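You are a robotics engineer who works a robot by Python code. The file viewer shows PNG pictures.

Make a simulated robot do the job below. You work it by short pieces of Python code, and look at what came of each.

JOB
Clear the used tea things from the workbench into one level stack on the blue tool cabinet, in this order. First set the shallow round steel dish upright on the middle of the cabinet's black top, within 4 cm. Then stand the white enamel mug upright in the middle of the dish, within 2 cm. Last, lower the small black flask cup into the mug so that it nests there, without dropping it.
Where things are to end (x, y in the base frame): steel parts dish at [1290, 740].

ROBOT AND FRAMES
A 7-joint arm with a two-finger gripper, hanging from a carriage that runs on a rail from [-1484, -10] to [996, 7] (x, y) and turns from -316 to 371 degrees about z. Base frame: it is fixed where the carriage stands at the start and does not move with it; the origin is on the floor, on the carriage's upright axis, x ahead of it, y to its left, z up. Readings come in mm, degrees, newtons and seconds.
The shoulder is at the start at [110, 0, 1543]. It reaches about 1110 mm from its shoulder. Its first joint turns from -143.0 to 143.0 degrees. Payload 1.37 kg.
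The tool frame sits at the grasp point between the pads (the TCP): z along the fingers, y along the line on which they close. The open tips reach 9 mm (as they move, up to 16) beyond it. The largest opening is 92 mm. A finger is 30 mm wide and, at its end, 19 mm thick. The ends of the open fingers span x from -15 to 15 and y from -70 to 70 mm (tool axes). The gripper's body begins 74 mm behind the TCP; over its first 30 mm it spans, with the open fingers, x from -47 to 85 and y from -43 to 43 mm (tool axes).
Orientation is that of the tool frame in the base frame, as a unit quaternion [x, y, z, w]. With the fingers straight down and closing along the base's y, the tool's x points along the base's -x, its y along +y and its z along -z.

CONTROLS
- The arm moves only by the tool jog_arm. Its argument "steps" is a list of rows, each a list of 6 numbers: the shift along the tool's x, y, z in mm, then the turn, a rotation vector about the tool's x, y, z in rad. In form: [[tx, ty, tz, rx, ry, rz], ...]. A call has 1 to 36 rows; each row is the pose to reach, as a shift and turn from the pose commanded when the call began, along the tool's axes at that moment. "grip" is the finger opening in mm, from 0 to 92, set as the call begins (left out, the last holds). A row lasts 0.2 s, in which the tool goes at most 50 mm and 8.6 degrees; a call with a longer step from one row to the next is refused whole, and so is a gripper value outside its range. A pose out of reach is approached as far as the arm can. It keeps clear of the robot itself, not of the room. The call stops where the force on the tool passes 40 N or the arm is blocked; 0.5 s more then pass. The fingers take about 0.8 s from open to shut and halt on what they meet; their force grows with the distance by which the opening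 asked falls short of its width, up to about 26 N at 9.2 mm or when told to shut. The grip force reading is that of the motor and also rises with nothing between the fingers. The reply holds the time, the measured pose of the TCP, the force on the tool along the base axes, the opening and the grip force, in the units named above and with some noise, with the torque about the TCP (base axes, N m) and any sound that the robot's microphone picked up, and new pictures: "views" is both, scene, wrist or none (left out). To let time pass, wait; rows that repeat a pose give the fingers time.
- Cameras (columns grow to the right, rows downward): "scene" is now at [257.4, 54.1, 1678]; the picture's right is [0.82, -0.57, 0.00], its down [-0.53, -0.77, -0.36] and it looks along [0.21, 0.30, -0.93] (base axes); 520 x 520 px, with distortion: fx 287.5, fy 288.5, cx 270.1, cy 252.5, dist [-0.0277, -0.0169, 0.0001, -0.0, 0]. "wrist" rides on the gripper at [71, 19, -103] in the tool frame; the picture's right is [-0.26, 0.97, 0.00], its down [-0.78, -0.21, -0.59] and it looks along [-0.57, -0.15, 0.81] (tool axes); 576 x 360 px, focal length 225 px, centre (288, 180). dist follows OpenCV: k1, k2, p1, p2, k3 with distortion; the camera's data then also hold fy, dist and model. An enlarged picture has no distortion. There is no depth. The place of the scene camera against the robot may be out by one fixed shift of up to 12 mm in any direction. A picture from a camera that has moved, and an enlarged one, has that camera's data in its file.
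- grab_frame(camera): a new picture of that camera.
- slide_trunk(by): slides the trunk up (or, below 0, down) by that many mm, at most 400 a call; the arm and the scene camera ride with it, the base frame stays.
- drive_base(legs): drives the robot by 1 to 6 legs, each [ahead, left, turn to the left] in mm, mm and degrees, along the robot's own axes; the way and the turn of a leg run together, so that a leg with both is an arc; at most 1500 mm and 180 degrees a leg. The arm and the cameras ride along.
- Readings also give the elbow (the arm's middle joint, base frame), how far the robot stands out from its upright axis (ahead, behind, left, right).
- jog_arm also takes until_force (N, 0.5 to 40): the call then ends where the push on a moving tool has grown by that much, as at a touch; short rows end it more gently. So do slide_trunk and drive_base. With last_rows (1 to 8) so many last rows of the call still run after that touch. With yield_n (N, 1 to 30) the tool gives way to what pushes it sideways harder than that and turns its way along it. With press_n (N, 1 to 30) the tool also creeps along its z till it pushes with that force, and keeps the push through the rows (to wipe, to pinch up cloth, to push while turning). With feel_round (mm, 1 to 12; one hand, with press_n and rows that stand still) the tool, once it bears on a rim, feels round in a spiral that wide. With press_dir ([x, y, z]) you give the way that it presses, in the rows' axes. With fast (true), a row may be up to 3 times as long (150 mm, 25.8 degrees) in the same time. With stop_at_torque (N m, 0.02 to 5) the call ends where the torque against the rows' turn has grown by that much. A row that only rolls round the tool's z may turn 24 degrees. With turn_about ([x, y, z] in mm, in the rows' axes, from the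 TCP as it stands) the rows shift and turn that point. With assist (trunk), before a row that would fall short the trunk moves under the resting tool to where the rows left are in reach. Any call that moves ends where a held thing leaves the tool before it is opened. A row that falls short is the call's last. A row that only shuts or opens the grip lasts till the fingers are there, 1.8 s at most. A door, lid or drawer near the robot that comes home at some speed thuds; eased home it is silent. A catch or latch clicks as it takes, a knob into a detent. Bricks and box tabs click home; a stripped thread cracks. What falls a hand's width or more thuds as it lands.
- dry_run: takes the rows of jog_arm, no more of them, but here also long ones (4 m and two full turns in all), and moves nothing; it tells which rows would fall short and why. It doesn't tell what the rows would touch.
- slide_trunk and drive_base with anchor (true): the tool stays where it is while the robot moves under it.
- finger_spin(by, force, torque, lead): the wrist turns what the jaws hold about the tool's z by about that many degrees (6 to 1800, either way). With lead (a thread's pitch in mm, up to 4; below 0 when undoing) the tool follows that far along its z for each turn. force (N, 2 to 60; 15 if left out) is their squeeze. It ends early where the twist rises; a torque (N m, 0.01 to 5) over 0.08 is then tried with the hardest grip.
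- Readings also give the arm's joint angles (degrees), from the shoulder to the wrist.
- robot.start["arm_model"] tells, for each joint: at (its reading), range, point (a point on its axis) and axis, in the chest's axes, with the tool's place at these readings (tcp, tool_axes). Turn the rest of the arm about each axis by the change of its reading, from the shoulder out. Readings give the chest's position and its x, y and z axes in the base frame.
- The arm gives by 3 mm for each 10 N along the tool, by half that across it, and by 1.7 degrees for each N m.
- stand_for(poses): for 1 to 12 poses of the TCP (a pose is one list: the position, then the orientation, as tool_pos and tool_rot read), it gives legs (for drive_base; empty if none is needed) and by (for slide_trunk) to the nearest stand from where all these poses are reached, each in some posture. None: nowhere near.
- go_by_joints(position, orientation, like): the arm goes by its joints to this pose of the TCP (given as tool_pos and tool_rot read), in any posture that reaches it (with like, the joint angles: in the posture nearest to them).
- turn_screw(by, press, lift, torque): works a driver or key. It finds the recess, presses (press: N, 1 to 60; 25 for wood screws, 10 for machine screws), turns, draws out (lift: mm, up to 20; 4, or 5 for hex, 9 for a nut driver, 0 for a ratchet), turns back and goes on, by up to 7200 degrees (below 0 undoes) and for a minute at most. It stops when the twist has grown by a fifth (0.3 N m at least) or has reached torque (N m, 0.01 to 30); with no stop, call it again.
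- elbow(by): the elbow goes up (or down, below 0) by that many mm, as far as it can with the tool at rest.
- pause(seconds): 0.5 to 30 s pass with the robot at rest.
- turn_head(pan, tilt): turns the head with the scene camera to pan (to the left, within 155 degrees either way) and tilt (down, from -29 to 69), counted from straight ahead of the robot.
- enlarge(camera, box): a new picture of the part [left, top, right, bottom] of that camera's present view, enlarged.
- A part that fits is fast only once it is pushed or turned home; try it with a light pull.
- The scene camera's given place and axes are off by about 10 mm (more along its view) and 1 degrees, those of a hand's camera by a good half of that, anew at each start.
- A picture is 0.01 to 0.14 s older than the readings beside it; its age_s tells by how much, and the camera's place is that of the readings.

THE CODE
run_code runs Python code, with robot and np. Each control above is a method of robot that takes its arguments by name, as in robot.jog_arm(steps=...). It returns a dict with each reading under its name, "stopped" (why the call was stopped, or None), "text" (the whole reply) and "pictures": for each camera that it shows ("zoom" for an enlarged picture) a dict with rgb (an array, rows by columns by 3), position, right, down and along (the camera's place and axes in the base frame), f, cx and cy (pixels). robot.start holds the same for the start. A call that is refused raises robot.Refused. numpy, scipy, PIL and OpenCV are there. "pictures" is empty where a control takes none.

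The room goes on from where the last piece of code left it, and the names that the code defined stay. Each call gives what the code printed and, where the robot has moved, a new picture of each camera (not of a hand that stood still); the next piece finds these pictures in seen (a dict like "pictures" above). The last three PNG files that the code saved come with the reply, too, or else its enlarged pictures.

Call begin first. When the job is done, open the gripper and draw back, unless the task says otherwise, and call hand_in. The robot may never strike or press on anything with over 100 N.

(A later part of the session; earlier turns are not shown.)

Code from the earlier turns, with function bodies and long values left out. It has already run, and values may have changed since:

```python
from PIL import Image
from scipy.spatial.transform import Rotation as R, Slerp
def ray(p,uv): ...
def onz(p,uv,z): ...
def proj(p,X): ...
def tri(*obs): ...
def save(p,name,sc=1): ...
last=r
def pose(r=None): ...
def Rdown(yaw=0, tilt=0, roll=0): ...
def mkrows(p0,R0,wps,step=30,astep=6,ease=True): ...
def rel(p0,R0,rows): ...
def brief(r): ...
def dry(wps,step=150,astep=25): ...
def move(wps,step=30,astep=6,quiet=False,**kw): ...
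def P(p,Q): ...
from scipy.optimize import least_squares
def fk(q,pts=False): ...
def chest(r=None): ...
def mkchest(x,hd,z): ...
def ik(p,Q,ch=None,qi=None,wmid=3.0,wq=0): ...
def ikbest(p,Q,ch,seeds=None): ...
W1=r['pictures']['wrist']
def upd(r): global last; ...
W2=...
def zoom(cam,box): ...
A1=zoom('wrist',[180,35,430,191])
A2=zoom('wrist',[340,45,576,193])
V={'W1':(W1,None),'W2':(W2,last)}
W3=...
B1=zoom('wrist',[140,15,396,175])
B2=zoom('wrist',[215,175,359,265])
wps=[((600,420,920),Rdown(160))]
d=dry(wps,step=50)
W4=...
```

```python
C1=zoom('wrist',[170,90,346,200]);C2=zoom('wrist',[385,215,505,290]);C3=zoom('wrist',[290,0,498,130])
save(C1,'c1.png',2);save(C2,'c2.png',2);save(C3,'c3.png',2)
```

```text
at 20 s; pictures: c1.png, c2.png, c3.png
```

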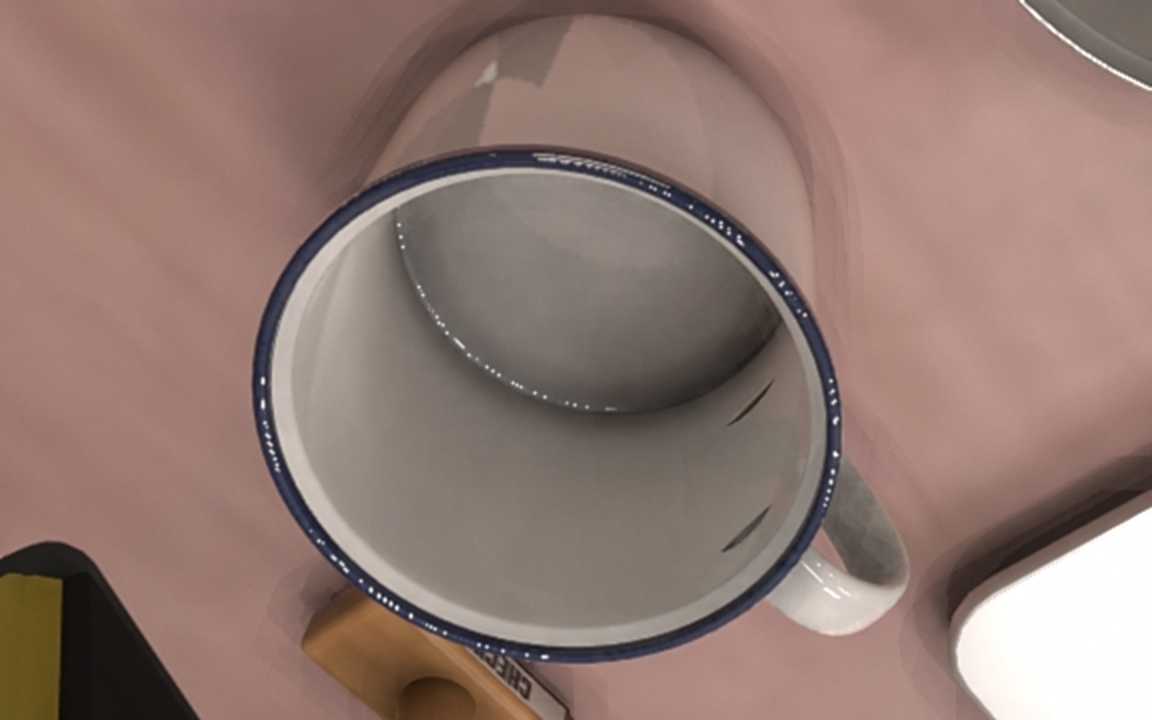

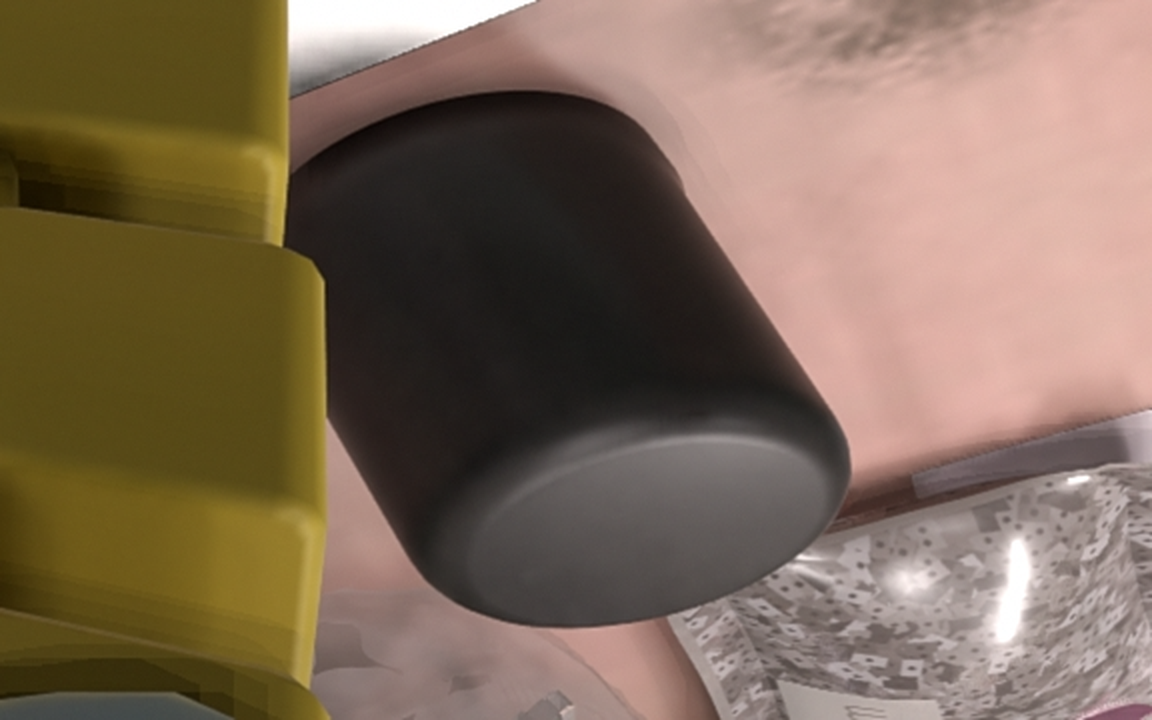

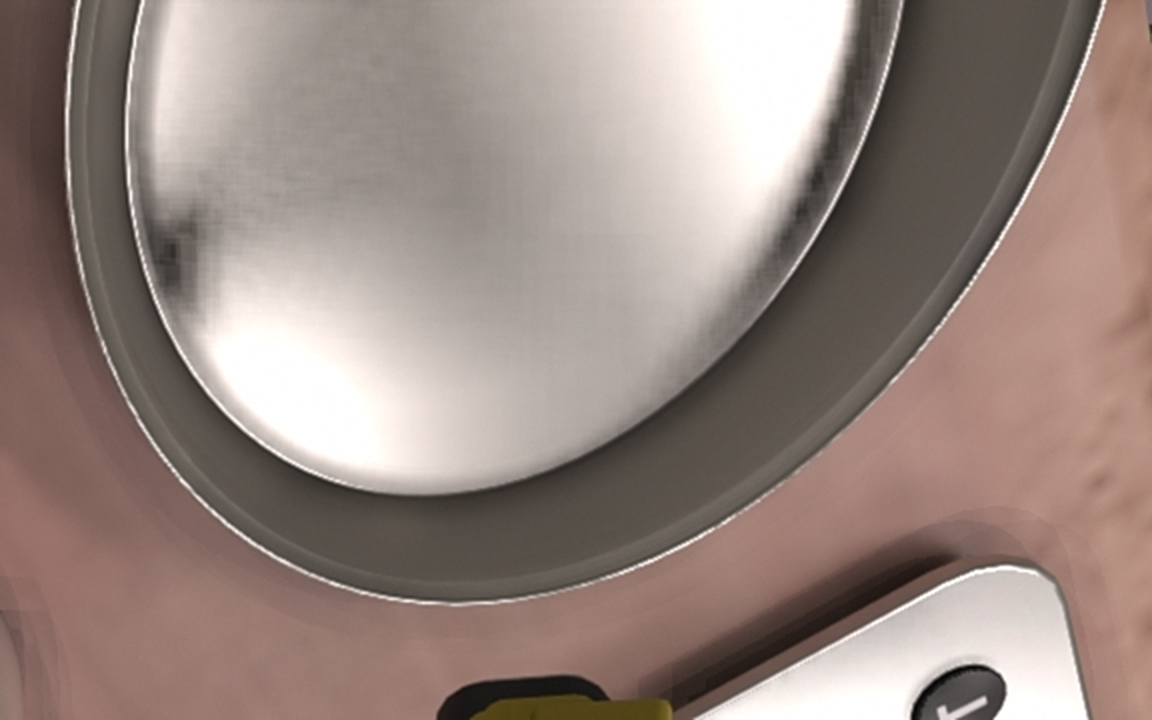

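```python
MOUNT=np.zeros(6)
def corr(p,m=None):
    m=MOUNT if m is None else m
    Cm=np.stack([p['right'],p['down'],p['along']],1)
    C2_=Cm@R.from_rotvec(np.radians(m[3:])).as_matrix()
    q=dict(p);q['position']=np.array(p['position'])+Cm@m[:3];q['right'],q['down'],q['along']=C2_.T
    return q
def cres(c,obs,m=None):
    out=[]
    for p,pts in obs:
        pc=corr(p,m) if 'dist' not in p and abs(p['position'][2])<1500 else p
        for uv in pts:
            X=onz(pc,np.array(uv)/2-.25,c[2]);out.append(np.hypot(*(X[:2]-c[:2]))-c[3])
    return np.array(out)
OB={'dishrim':[(A1,[(575,49),(238,372),(560,677),(886,345)]),(B1,[(560,41),(247,355),(590,704),(905,375)]),(C3,[(65,130),(455,604),(1105,0),(77,0)])],
'dishfloor':[(A1,[(560,96),(309,340),(555,587),(803,335)]),(B1,[(575,103),(338,345),(590,616),(836,372)]),(C3,[(126,130),(425,495),(903,0),(137,0)])],
'mugrim':[(A2,[(745,275),(903,390),(550,680),(402,560)]),(B2,[(580,330),(313,515),(585,696),(848,520)]),(C1,[(520,146),(252,385),(570,662),(842,430)])]}
init={'dishrim':[603,300,780,75],'dishfloor':[603,300,750,60],'mugrim':[583,460,830,43]}
for k in OB:
    o=least_squares(cres,init[k],args=(OB[k],));print(k,o.x,np.round(o.fun,1));init[k]=o.x
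ks=list(OB)
def f(x):
    return np.r_[np.concatenate([cres(x[6+4*i:10+4*i],OB[k],x[:6]) for i,k in enumerate(ks)])/0.5,x[:3]/4,x[3:6]/0.5]
o=least_squares(f,np.r_[np.zeros(6),np.concatenate([init[k] for k in ks])])
print(np.round(o.x[:6],2).tolist(),o.x[6:].reshape(-1,4),np.round(o.fun*.5,1))
```

```text
dishrim [609.3 304.2 784.2  77.7] [ 1.2  5.5 -0.8 -5.5 -3.8 -0.6  2.1 -2.1  1.2  3.9 -1.3  0.2]
dishfloor [609.3 304.3 753.4  65.8] [ 1.2  5.3 -0.3 -5.8 -3.6 -1.1  2.6 -1.7  0.8  3.6 -1.5  0.6]
mugrim [588.4 470.7 822.9  46.1] [ 1.6 -3.9 -0.6  5.2 -0.1 -0.1  1.4 -2.  -4.   0.6  3.8 -1.9]
[9.06, -2.31, -0.85, 0.13, -1.01, 0.44] [[604.5 302.5 786.7  76.2]
 [604.8 302.6 756.3  64.5]
 [586.5 467.5 822.9  45.6]] [ 0.6  0.3  0.2  0.1 -0.5 -0.2 -0.1 -0.3  0.1 -0.4  0.1  0.   0.7  0.2  0.5 -0.3 -0.4 -0.8  0.2 -0.3 -0.3 -0.5  0.2  0.6 -0.4 -0.1  0.3 -0.3  1.2 -0.8  0.3
 -0.6 -0.1  0.   0.5 -0.1  1.1 -0.3 -0.1  0.1 -1.   0.4]
at 20 s; pictures: none, as the robot has not moved
```

```python
MOUNT=o.x[:6].copy();GEO=dict(zip(ks,o.x[6:].reshape(-1,4)))
from PIL import ImageDraw
def overlay(p,lines,name,sc=2,m=None,raw=False):
    im=Image.fromarray(p['rgb']).resize((p['rgb'].shape[1]*sc,p['rgb'].shape[0]*sc),Image.LANCZOS);d=ImageDraw.Draw(im)
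    for X,col in lines:
        uv=(proj(p if raw else corr(p,m),X)+.5)*sc-.5
        d.line([tuple(a) for a in uv],fill=col,width=1)
    im.save(name);return im
def circ(c,z=None,r=None,n=72):
    a=np.linspace(0,2*np.pi,n+1);r=c[3] if r is None else r;z=c[2] if z is None else z
    return np.stack([c[0]+r*np.cos(a),c[1]+r*np.sin(a),np.full_like(a,z)],1)
p,Q=pose()
L=[]
for sg in(1,-1):
    L.append((p+Q.apply([[-15,sg*46,-40],[-15,sg*46,9],[15,sg*46,9],[15,sg*46,-40]]),'red'))
F1=zoom('wrist',[120,100,440,300])
overlay(F1,L,'f1.png');overlay(F1,L,'f0.png',m=np.zeros(6))
```

```text
at 20 s; pictures: f1.png, f0.png
```

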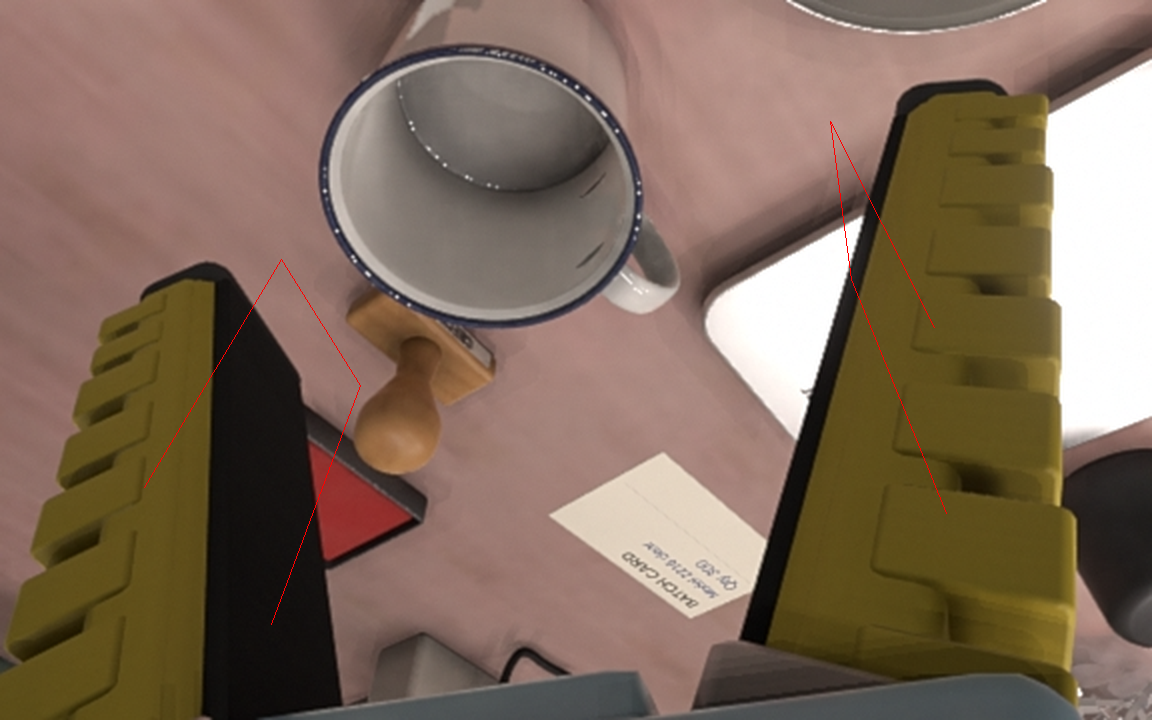

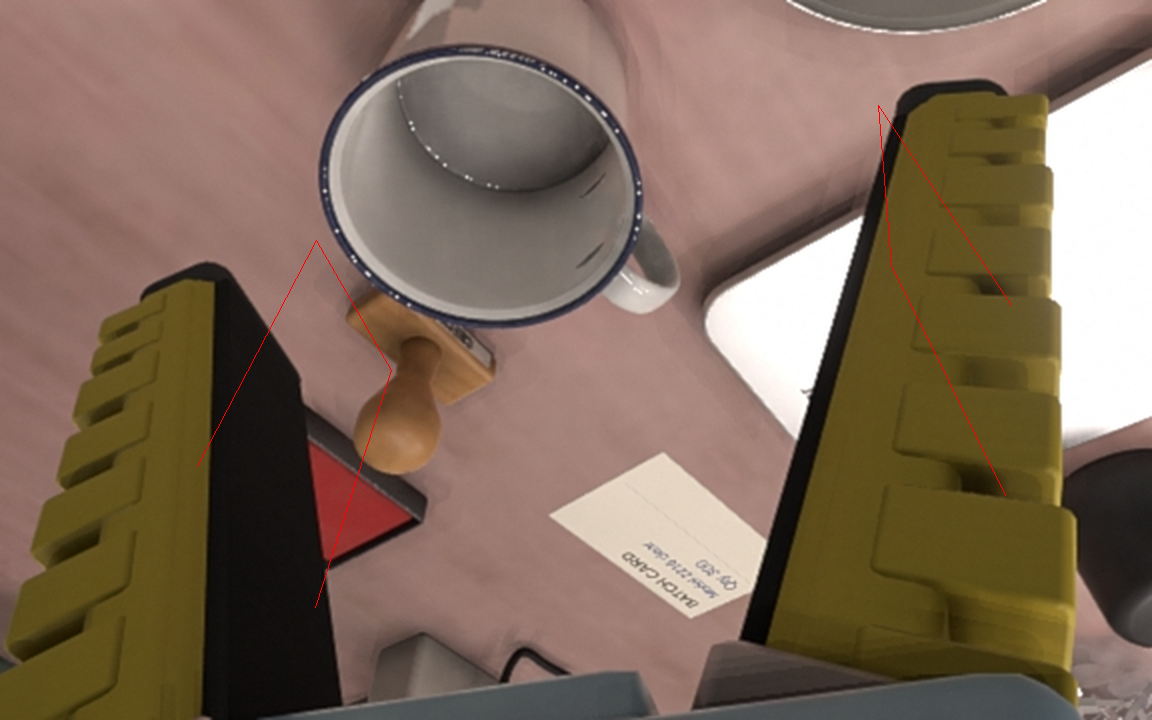

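```python
def grip(g,n=1,**kw):
    r=upd(robot.jog_arm(steps=[[0,0,0,0,0,0]]*n,grip=g,**kw));return r
FG={}
ims=[]
for g in (75,50,25,0):
    r=grip(g,3);print(r['opening'],r['grasp_force'])
    FG[g]=(zoom('wrist',[120,100,440,300]),r)
    p,Q=pose();L=[]
    h=max(r['opening'],0)/2
    for sg in(1,-1):
        L.append((p+Q.apply([[-15,sg*h,-40],[-15,sg*h,9],[15,sg*h,9],[15,sg*h,-40]]),'red'))
    ims.append(np.array(overlay(FG[g][0],L,'t.png',sc=2)))
Image.fromarray(np.vstack(ims[:2])).save('g1.png');Image.fromarray(np.vstack(ims[2:])).save('g2.png')
import os;os.remove('t.png')
```

```text
75.3 1.2
51.1 2.5
26.2 2.9
0.0 16.4
at 24 s; pictures: scene, wrist, g1.png, g2.png
```

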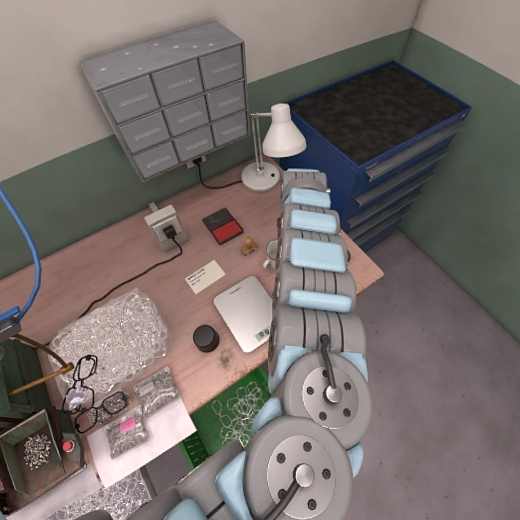

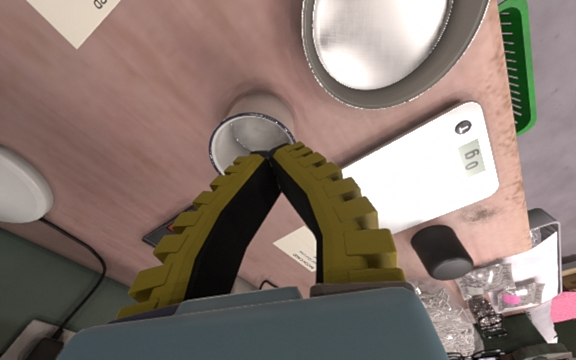

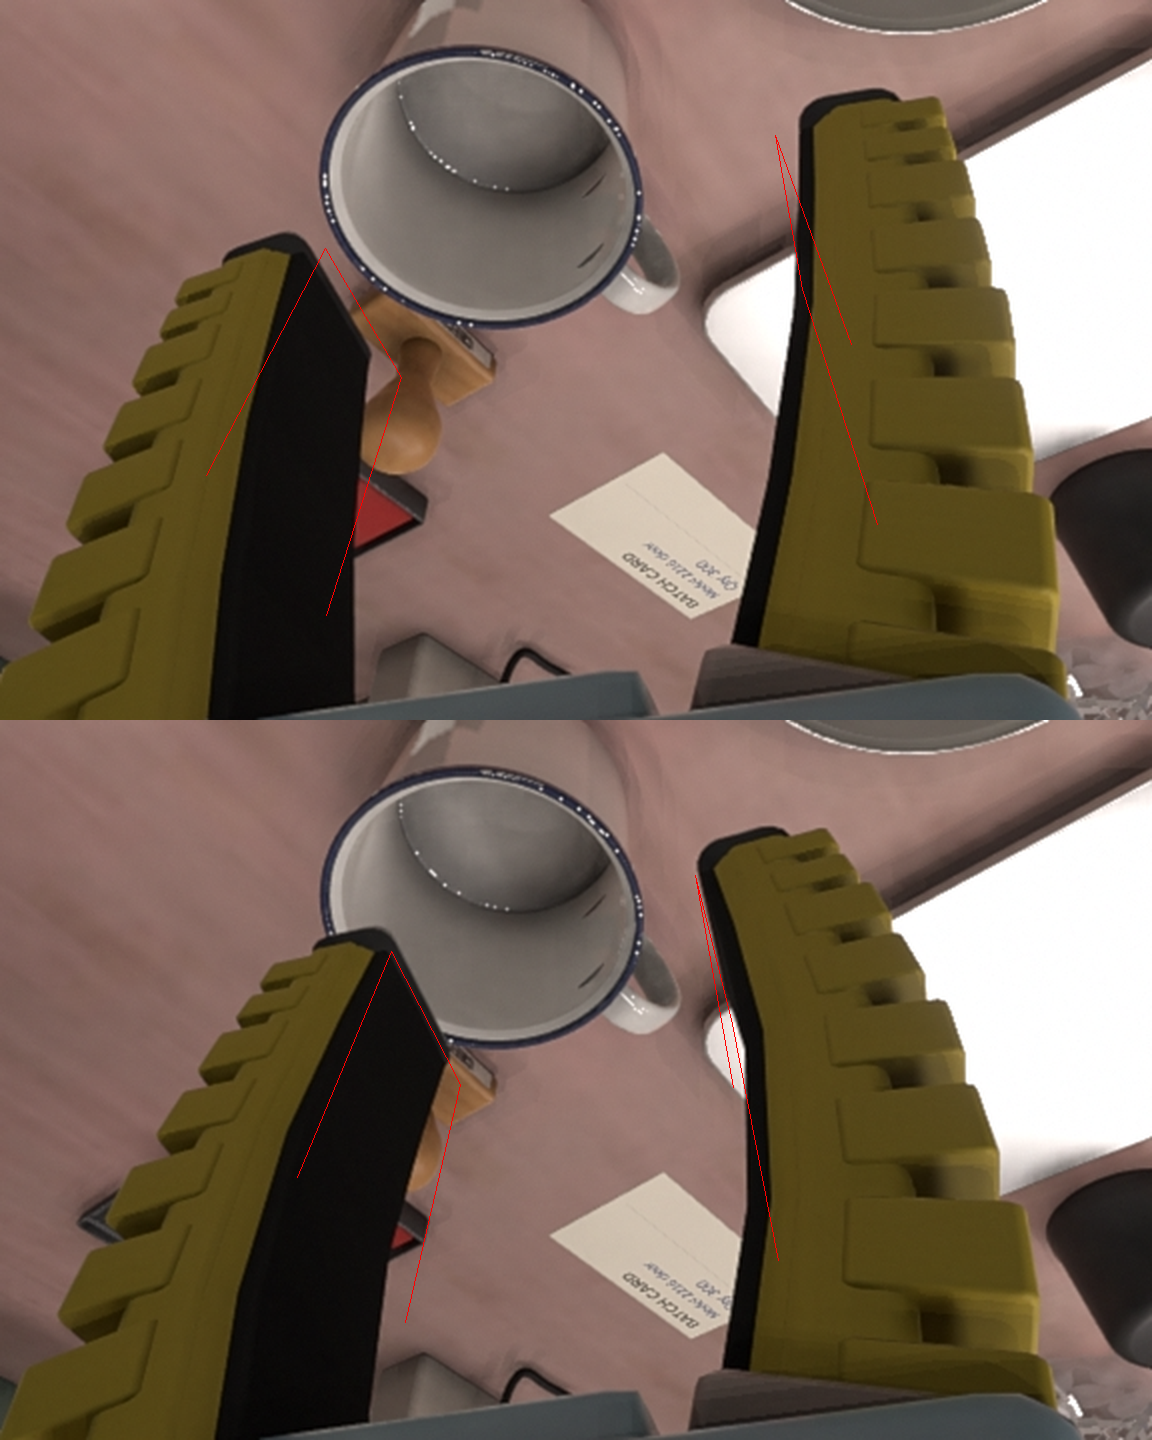

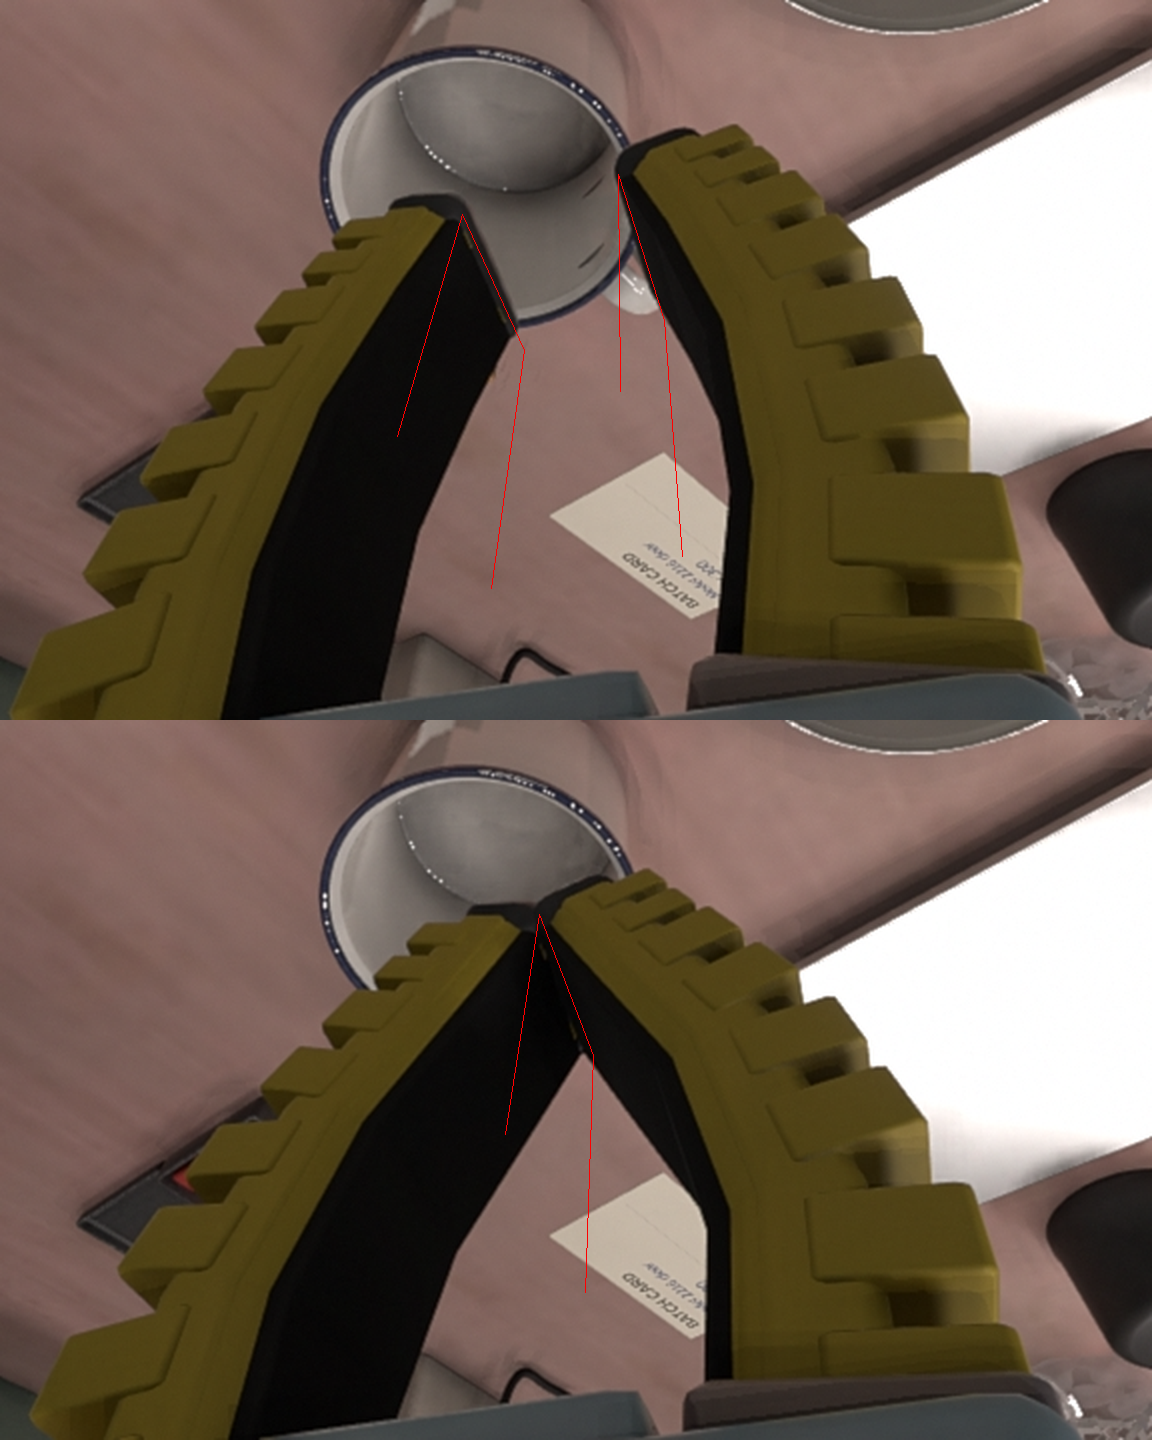

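```python
r=grip(92,2)
r=move([((600,370,930),Rdown(105))])
r=upd(robot.drive_base(legs=[[-340,0,0]]));brief(r);print(r['robot x, y, heading'])
S2=r['pictures']['scene']
W5=robot.grab_frame(camera='wrist')['pictures']['wrist'];save(W5,'w5.png',2)
```

```text
t 27.8 stop None pos [600.5 368.  931. ] z-axis [-0.004, -0.005, -1.0] y-axis [-0.965, -0.261, 0.005] F [0.6, 0.7, 0.4] M [0.01, -0.02, 0.02] open 91.6 gf 0.0 q [5.7, 31.6, -30.3, -8.0, 4.7, -20.3, -52.5] elb [490.1, 227.7, 1324.8]
  >> ["joints allow a turn about the tool's z of: [240.0, -120.0]"]
t 30.1 stop None pos [264.7 366.8 931.8] z-axis [-0.0, -0.007, -1.0] y-axis [-0.965, -0.261, 0.002] F [-0.1, 0.0, 1.1] M [0.02, -0.02, 0.01] open 91.6 gf 0.1 q [5.5, 31.6, -30.2, -7.9, 4.5, -20.4, -52.5] elb [153.9, 223.2, 1324.7]
[-336.7, -0.3, -0.3]
at 30 s; pictures: scene, wrist, w5.png
```

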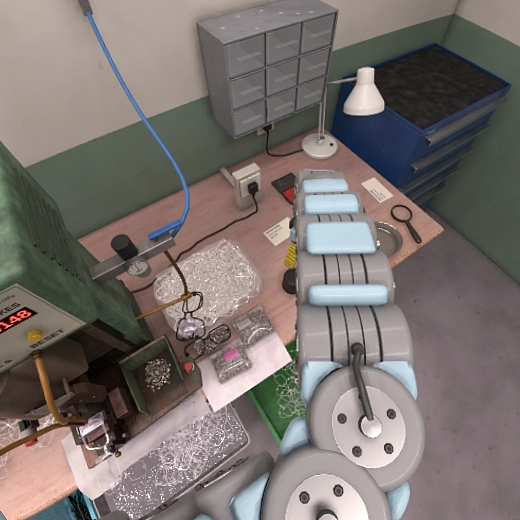

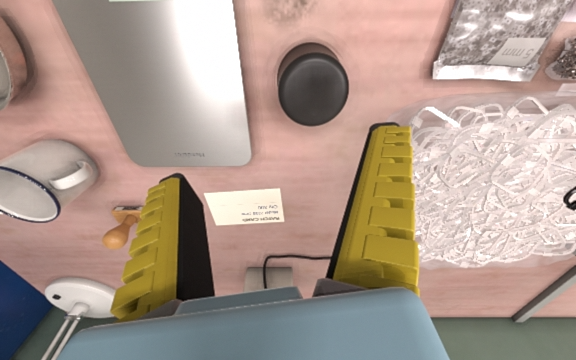

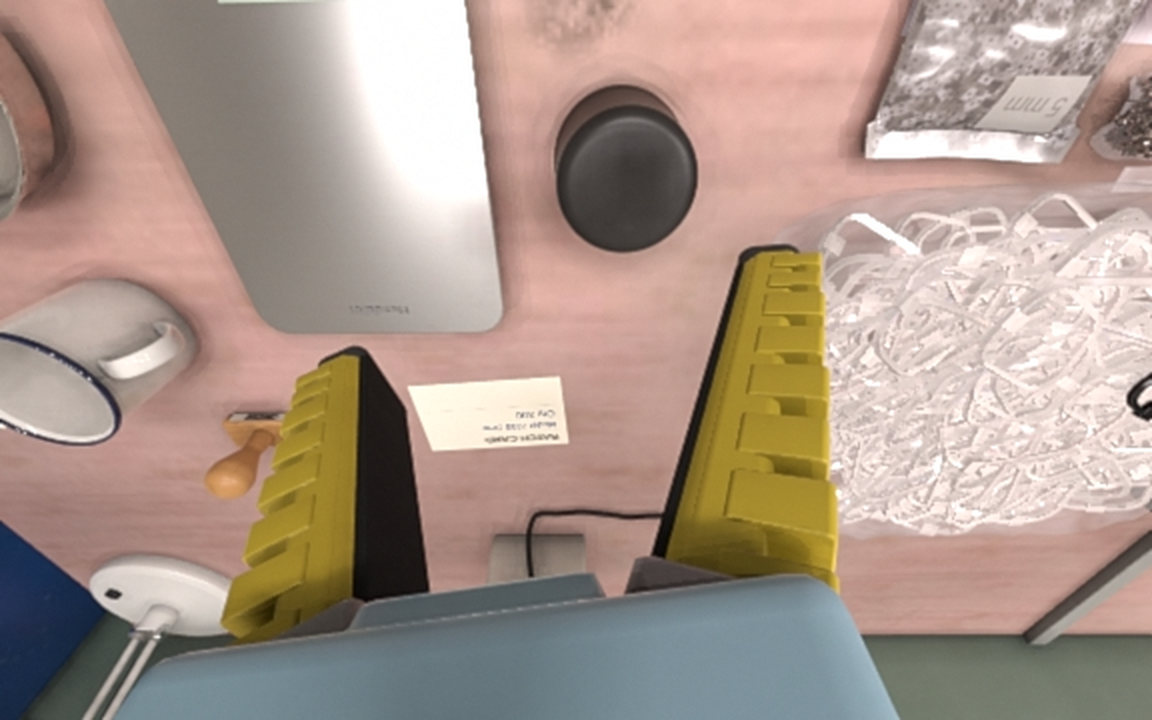

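```python
D1=zoom('wrist',[232,35,392,135]);save(D1,'d1.png',2)
wps=[((290,230,900),Rdown(105)),((290,200,830),Rdown(110,10))]
d=dry(wps,step=50)
if 'every' in d['text']:
    r=move(wps,views='both');W6=r['pictures']['wrist'];V['W6']=(W6,r);save(W6,'w6.png',2)
```

```text
every row is in reach
t 32.5 stop None pos [289.9 199.3 830.9] z-axis [-0.06, 0.164, -0.985] y-axis [-0.94, -0.34, 0.001] F [-0.4, 0.2, 0.0] M [-0.03, -0.02, 0.03] open 91.6 gf 0.1 q [27.5, 28.3, -30.0, -10.6, 8.0, -14.4, -83.5] elb [191.8, 67.9, 1254.2]
  >> ["joints allow a turn about the tool's z of: [270.0, -90.0]"]
at 33 s; pictures: scene, wrist, d1.png, w6.png
```

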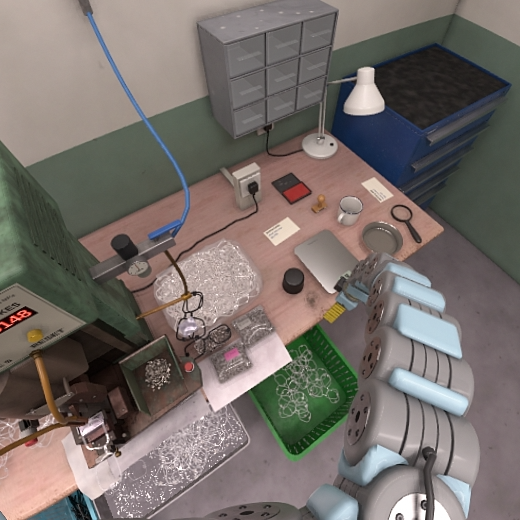

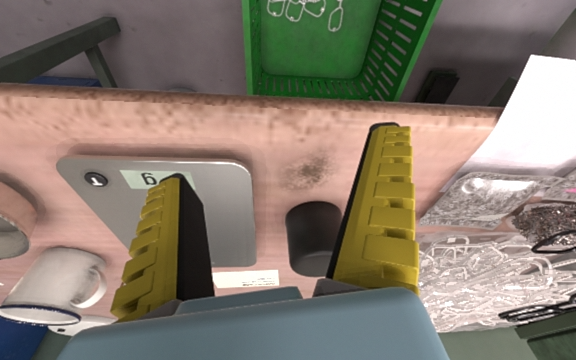

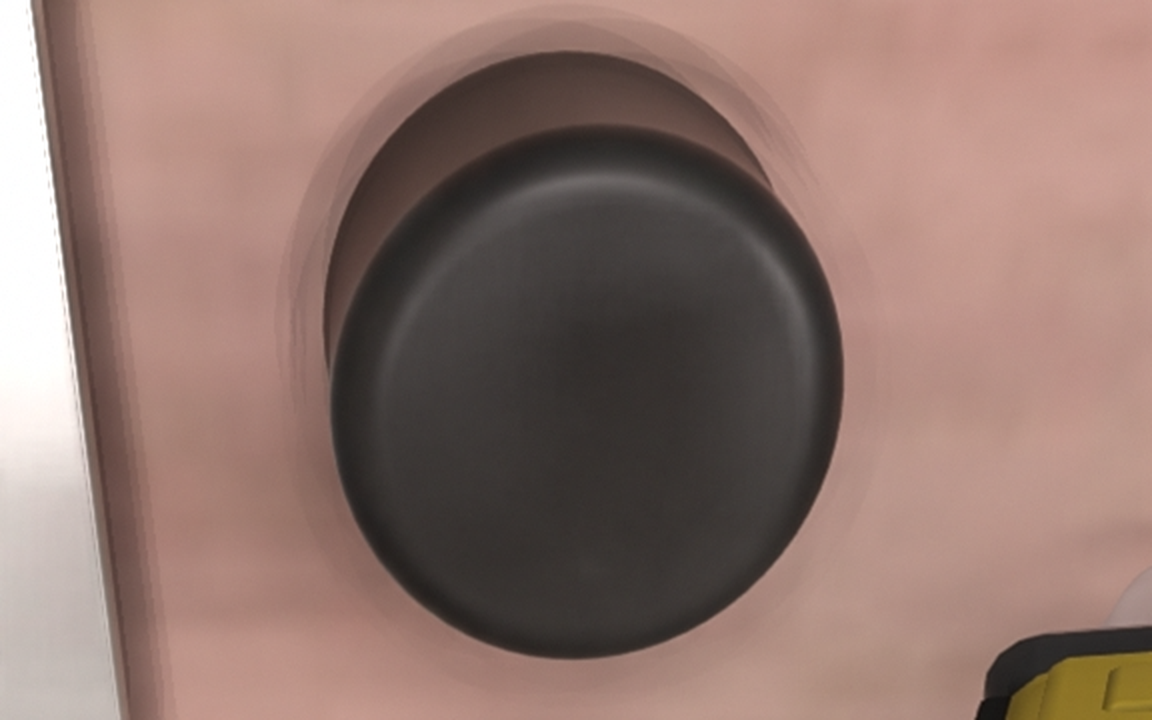

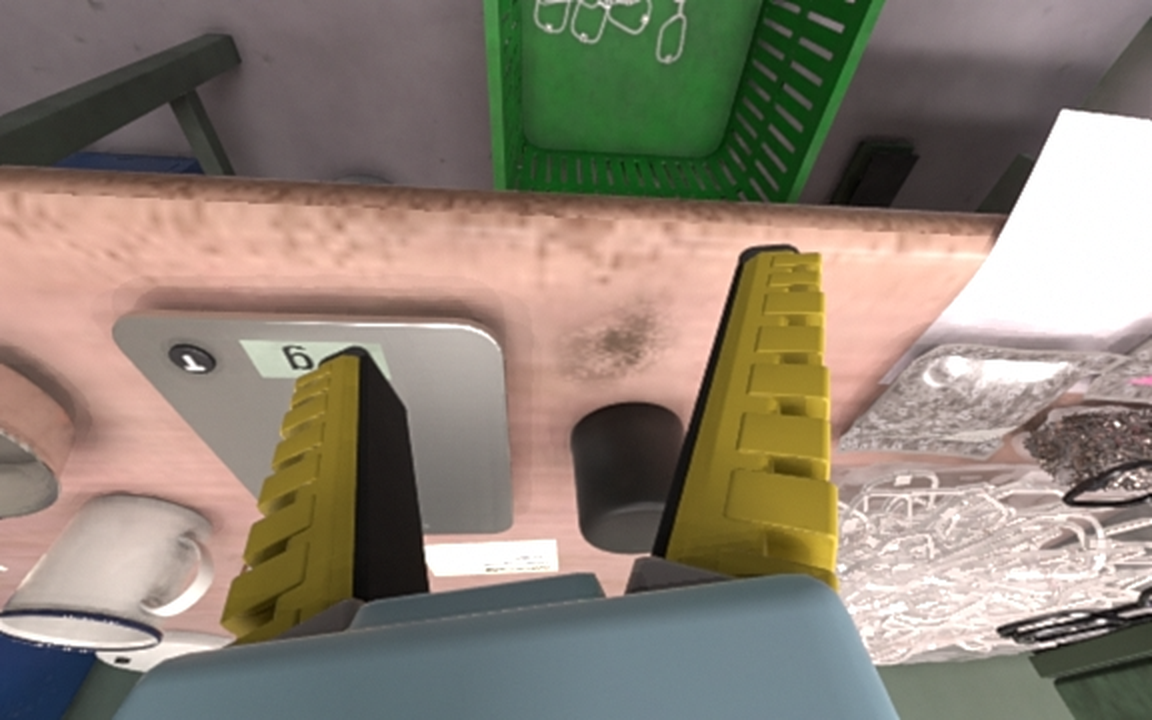

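```python
wps=[((265,215,810),Rdown(108,35))]
d=dry(wps,step=50)
if 'every' in d['text']:
    r=move(wps,views='both');W7=r['pictures']['wrist'];V['W7']=(W7,r);save(W7,'w7.png',2)
    uv=proj(corr(W7),[229,358,785])[0];print(uv)
    D2=zoom('wrist',[uv[0]-80,uv[1]-50,uv[0]+80,uv[1]+50]);save(D2,'d2.png',2)
```

```text
every row is in reach
t 34.2 stop None pos [264.7 215.9 810.3] z-axis [-0.179, 0.543, -0.821] y-axis [-0.951, -0.31, 0.002] F [-0.5, -0.2, 0.4] M [-0.03, 0.01, -0.01] open 91.6 gf 0.0 q [43.0, 19.9, -27.8, -4.6, 11.4, -19.9, -104.7] elb [159.4, -15.9, 1159.7]
  >> ["joints allow a turn about the tool's z of: [310.0, -70.0]"]
[301.  201.4]
at 34 s; pictures: scene, wrist, w7.png, d2.png
```

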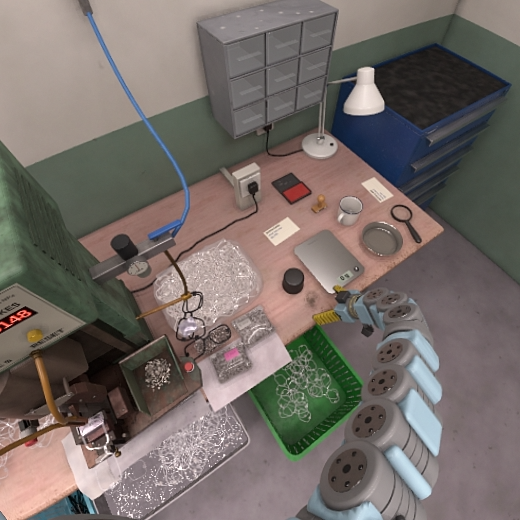

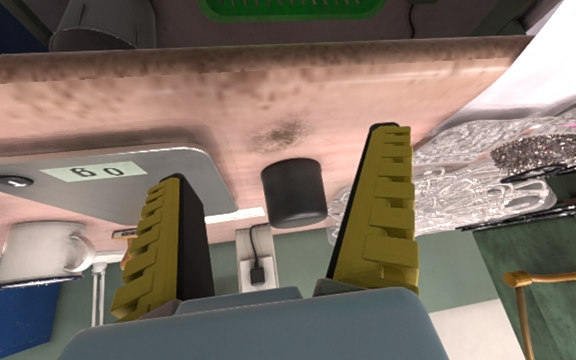

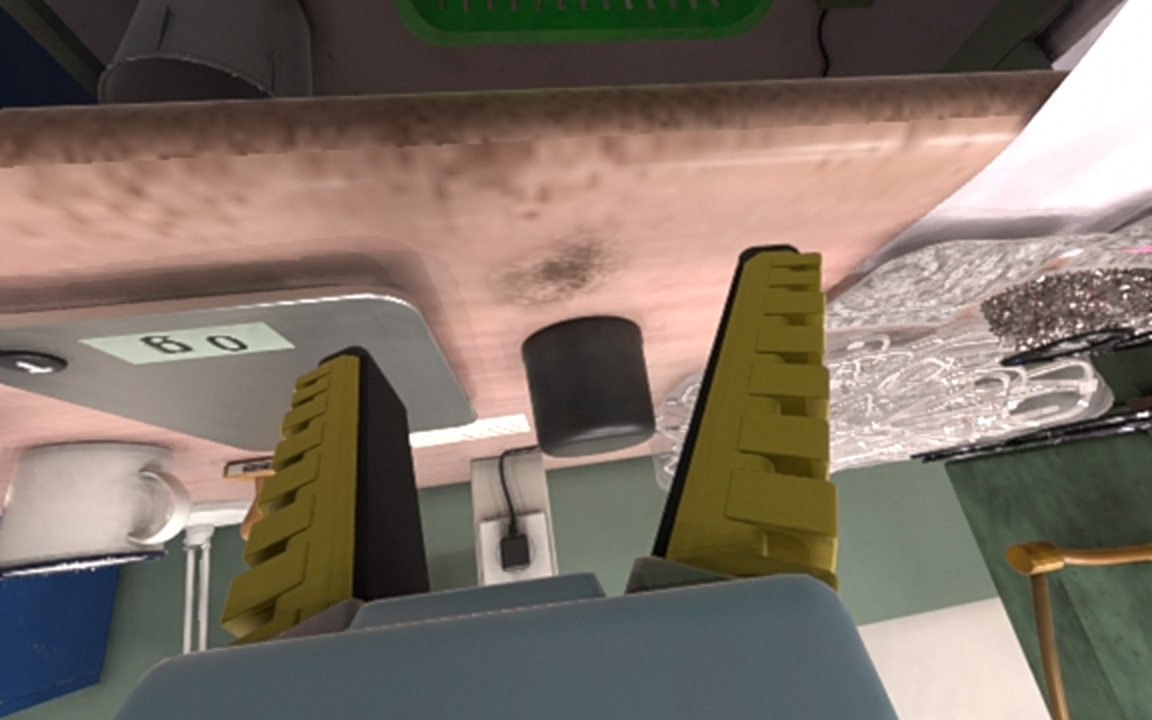

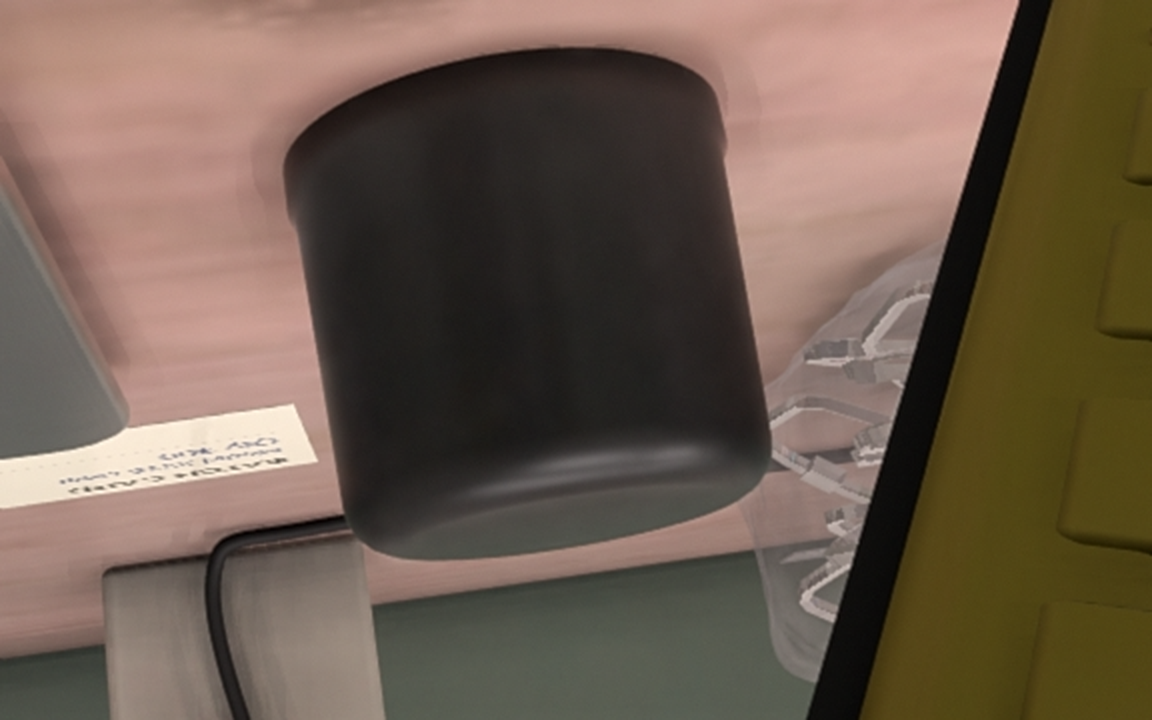

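```python
def cupsdf(X,c):
    cx,cy,z0,rm,rt,Hh,fl=c
    rr=np.hypot(X[:,0]-cx,X[:,1]-cy);z=X[:,2]-z0
    rw=rm+(rt-rm)*z/Hh
    a=rr-rw+fl;b=z-Hh+fl
    d=np.hypot(np.maximum(a,0),np.maximum(b,0))+np.minimum(np.maximum(a,b),0)-fl
    return np.maximum(d,-z)
CO=[(D2,[(570,47),(400,85),(284,175),(700,72),(297,230),(320,375),(346,520),(385,553),(445,561),(600,545),(740,503),(771,450),(748,300),(725,155)]),
(D1,[(565,51),(323,315),(773,190),(843,375),(570,659),(331,405)]),
(C2,[(520,91),(290,170),(683,185),(760,305),(851,470),(570,627),(425,578),(328,420)])]
ts=np.arange(100,650,.25)
def f(c):
    out=[]
    for p,pts in CO:
        for uv in pts:
            o_,d_=ray(corr(p),np.array(uv)/2-.25);out.append(cupsdf(o_+ts[:,None]*d_,c).min())
    return np.array(out)
o=least_squares(f,[229,358,753,37,33,65,6],diff_step=1e-3);print(o.x,o.fun);CUP=o.x
print('card corners',tri((corr(W4),(609/2,451/2)),(corr(W5),(408/2,385/2))),tri((corr(W5),(569/2,443/2)),(corr(D2),(316/2,462/2)),(corr(W6),(558/2,571/2))))
print('T button',tri((corr(W4),(463,127)),(corr(W3),(419.5,67)),(corr(W6),(96,179.5))))
for uv in [(0,86),(125,90.5),(250,96),(375,101),(500,108)]: print(onz(corr(W6),uv,753),end=' ')
for uv in [(0,85),(250,70),(500,59)]: print(onz(corr(W7),uv,753),end=' ')
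print('scale corners',[onz(corr(W5),uv,770) for uv in [(252,165),(135,166),(233,0)]],[onz(corr(W6),uv,770) for uv in [(252,161),(55,157)]])
print('bag',[onz(corr(W5),uv,760) for uv in [(433,79),(455,0),(400,115),(413,250)]],'paper',onz(corr(W6),(495,122),753))
```

```text
[235.2 354.  747.4  38.9  33.3  65.3   7.4] [ 0.5 -0.1 -0.1 -0.  -0.5  0.9  1.7  0.2 -0.3 -0.2 -0.  -0.3 -1.  -1.8  2.9 -0.2  1.7  1.5 -3.4 -0.6 -1.4 -0.2 -2.1 -1.5 -0.1  1.   1.7  0.5]
card corners (array([401.3, 523.5, 747.4]), [2.9, 2.9]) (array([272.2, 588.9, 747.3]), [1.6, 1.5, 2.0])
T button (array([451.1, 265.8, 768.1]), [2.2, 1.4, 1.9])
[484.8 187.2 753. ] [400.8 186.2 753. ] [310.7 185.9 753. ] [213.3 185.1 753. ] [106.5 186.  753. ] [392.1 189.5 753. ] [273.9 188.7 753. ] [117.1 190.6 753. ] scale corners [array([311.5, 454. , 770. ]), array([474.8, 453.8, 770. ]), array([309.4, 275.9, 770. ])] [array([310.3, 235.9, 770. ]), array([469.1, 237.2, 770. ])]
bag [array([ 96.6, 348.8, 760. ]), array([100.6, 279. , 760. ]), array([122.5, 389.8, 760. ]), array([ 26.7, 653.8, 760. ])] paper [101.  198.9 753. ]
at 34 s; pictures: none, as the robot has not moved
```

```python
groups={'2':[W2,A1,A2],'3':[W3,B1,B2],'4':[W4,C1,C2,C3,F1],'5':[W5,D1],'6':[W6],'7':[W7,D2],'1':[W1]}
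gid={}
for i,(k,l) in enumerate(groups.items()):
    for p in l: gid[id(p)]=i
NG=len(groups)
OB['mugfloor']=[(C1,[(397,215),(440,320),(520,385),(610,410),(700,394),(778,325)]),(A2,[(443,490),(537,438),(588,375),(604,345)]),(B2,[(585,363)])]
OB['muginner']=[(C1,[(291,385),(570,626),(400,565),(760,535)]),(B2,[(342,515),(818,520),(585,662)]),(A2,[(865,400),(560,652),(745,303)])]
OB['mugbase']=[(C1,[(585,15),(430,95),(770,125)]),(B2,[(585,58),(420,120),(750,125)]),(A2,[(505,192),(350,260)])]
PTS=[[(W4,(609,451)),(W5,(408,385))],[(W5,(569,443)),(D2,(316,462)),(W6,(558,571))],[(W5,(561,377)),(D2,(295,404)),(W6,(557,540))],[(W4,(926,254)),(W3,(839,134)),(W6,(192,359))],
 [(F1,(549,516)),(W5,(432,451)),(W6,(433,577))],[(F1,(692,619)),(W5,(569,443)),(W3,(912,503))],[(F1,(663,452)),(W5,(408,385))]]
def cam2(p,x):
    g=x[6+6*gid[id(p)]:12+6*gid[id(p)]]
    q=corr(p,x[:6]);Rg=R.from_rotvec(np.radians(g[3:])).as_matrix()
    q['position']=q['position']+g[:3]
    for k in('right','down','along'): q[k]=Rg@q[k]
    return q
n0=6+6*NG
def unpack(x):
    y=x[n0:];dx,dy,mx,my=y[:4]
    G={'dishrim':[dx,dy,y[4],y[5]],'dishfloor':[dx,dy,y[6],y[7]],'mugrim':[mx,my,y[8],y[9]],'mugfloor':[mx,my,y[10],y[11]],'muginner':[mx,my,y[12],y[13]],'mugbase':[mx,my,y[14],y[15]]}
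    return {k:np.array(v) for k,v in G.items()},y[16:23],y[23:].reshape(-1,3)
def fb(x):
    G,cup,pts=unpack(x);out=[]
    for k,c in G.items():
        for p,l in OB[k]:
            q=cam2(p,x)
            for uv in l:
                X=onz(q,np.array(uv)/2-.25,c[2]);out.append((np.hypot(*(X[:2]-c[:2]))-c[3])/(1.5 if k=='mugbase' else .5))
    for p,l in CO:
        q=cam2(p,x)
        for uv in l:
            o_,d_=ray(q,np.array(uv)/2-.25);t0=(np.r_[cup[:2],780]-o_)@d_
            out.append(cupsdf(o_+(t0+np.arange(-70,70,.2))[:,None]*d_,cup).min()/.6)
    for X,l in zip(pts,PTS):
        for p,uv in l: out+=list((proj(cam2(p,x),X)[0]-(np.array(uv)/2-.25))/(.7 if p['f']<300 else 1.3))
    out+=[(pts[i,2]-cup[2]-.3)/.5 for i in (0,1,2,4,5,6)]
    g=x[6:n0].reshape(-1,6)
    return np.r_[out,x[:3]/5,x[3:6]/.6,(g[:,:3]/[1.5,1.,.7]).ravel(),(g[:,3:]/.2).ravel()]
x0=np.r_[MOUNT,np.zeros(6*NG),604.5,302.5,586.5,467.5,786,76,756,64.5,823,45.6,755,39,819,41,755,41,CUP,np.concatenate([tri(*[(corr(p),np.array(uv)/2) for p,uv in l])[0] for l in PTS])]
o=least_squares(lambda d:fb(x0+d),np.zeros_like(x0),loss='soft_l1',jac='3-point',diff_step=None,max_nfev=30)
xb=x0+o.x;G,cup,pts=unpack(xb)
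print(np.round(xb[:6],2).tolist());print(xb[6:n0].reshape(-1,6));print(G);print(cup);print(pts);print(np.sqrt(np.mean(o.fun**2)))
```

```text
[9.54, -0.48, 1.64, 0.12, -0.6, 0.15]
[[-0.3  0.2 -0.3 -0.   0.1  0. ]
 [ 0.7  0.3  0.8  0.  -0.1 -0.2]
 [-0.6 -0.3 -0.3 -0.  -0.  -0.1]
 [ 0.1  0.2  0.1  0.1 -0.1 -0. ]
 [ 0.  -0.2 -0.1 -0.1  0.   0. ]
 [ 0.3 -0.1 -0.1  0.1 -0.1  0.1]
 [ 0.   0.  -0.   0.  -0.   0. ]]
{'dishrim': array([603.3, 304.2, 792.6,  74. ]), 'dishfloor': array([603.3, 304.2, 763.3,  62.6]), 'mugrim': array([584.7, 464. , 828.5,  44.1]), 'mugfloor': array([584.7, 464. , 751.8,  39.2]), 'muginner': array([584.7, 464. , 825.6,  38.8]), 'mugbase': array([584.7, 464. , 750.4,  39.2])}
[234.2 352.5 748.7  37.2  33.7  65.7   7.7]
[[397.7 523.2 748.9]
 [268.2 589.1 748.9]
 [272.9 514.2 748.8]
 [449.4 267.5 768. ]
 [393.1 599.4 749.1]
 [267.4 589.1 749. ]
 [397.7 523.5 748.9]]
0.5869154871693546
at 34 s; pictures: none, as the robot has not moved
```

```python
MOUNT=xb[:6].copy();GEO=G;CUP=cup;ZB=749
def intool(p,r,uv,x=15):
    o_,d_=ray(corr(p),uv);pp,Q=pose(r);o_=Q.inv().apply(o_-pp);d_=Q.inv().apply(d_)
    return (o_+d_*(x-o_[0])/d_[0])[1:]
FG[92]=(F1,V['W4'][1])
prof={92:([(897,105),(742,640)],[(1003,88),(1048,100),(1052,170),(1060,305),(1076,515)]),
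75:([(800,112),(797,290),(772,470),(733,642)],[(893,92),(942,102),(965,168),(1008,295),(1055,500)]),
50:([(697,140),(748,315),(745,485),(724,648)],[(783,110),(832,112),(885,185),(948,285),(1028,488)]),
25:([(618,165),(722,322),(752,485),(742,652)],[(692,130),(745,130),(815,205),(905,285),(1008,478)]),
0:([(538,190),(672,338),(730,495),(728,660)],[(610,152),(655,152),(735,197),(840,285),(975,468)])}
for g,(a,b) in prof.items():
    print(g,'inner',[intool(*FG[g],np.array(uv)/2) for uv in a],'outer',[intool(*FG[g],np.array(uv)/2,13) for uv in b])
uv=proj(corr(W7),[603,304,770]);print(uv)
E1=zoom('scene',[330,185,420,275])
```

```text
92 inner [array([54.9,  4.2]), array([ 23.3, -70.8])] outer [array([69.6,  5.4]), array([73. , -0.9]), array([ 66.6, -17.4]), array([ 57.8, -40.5]), array([ 49.2, -63.6])]
75 inner [array([42.3,  9.3]), array([ 34.2, -32.3]), array([ 27.6, -56.1]), array([ 22.5, -70.9])] outer [array([56.4, 12.4]), array([61.4,  5.6]), array([ 58.3, -12.8]), array([ 54. , -37.7]), array([ 48.2, -62.1])]
50 inner [array([26.8,  8.4]), array([ 28.6, -34.9]), array([ 25.3, -57.2]), array([ 21.9, -71.3])] outer [array([40.6, 15.4]), array([47.1, 10.7]), array([ 48.7, -12.6]), array([ 49.3, -34.3]), array([ 46.9, -60.7])]
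25 inner [array([14.4,  6.7]), array([ 25.6, -35.1]), array([ 25.7, -57.3]), array([ 23. , -71.8])] outer [array([26.1, 16.4]), array([34. , 11.9]), array([ 39.6, -13.4]), array([ 45.3, -32.8]), array([ 45.7, -59.4])]
0 inner [array([1.8, 5. ]), array([ 20.1, -36. ]), array([ 23.8, -57.9]), array([ 21.9, -72.2])] outer [array([12.6, 15.9]), array([19.9, 12. ]), array([30.2, -6.9]), array([ 38.9, -30.5]), array([ 43.7, -57.9])]
[[-162.2  221. ]]
at 34 s; pictures: 061_zoom.png
```

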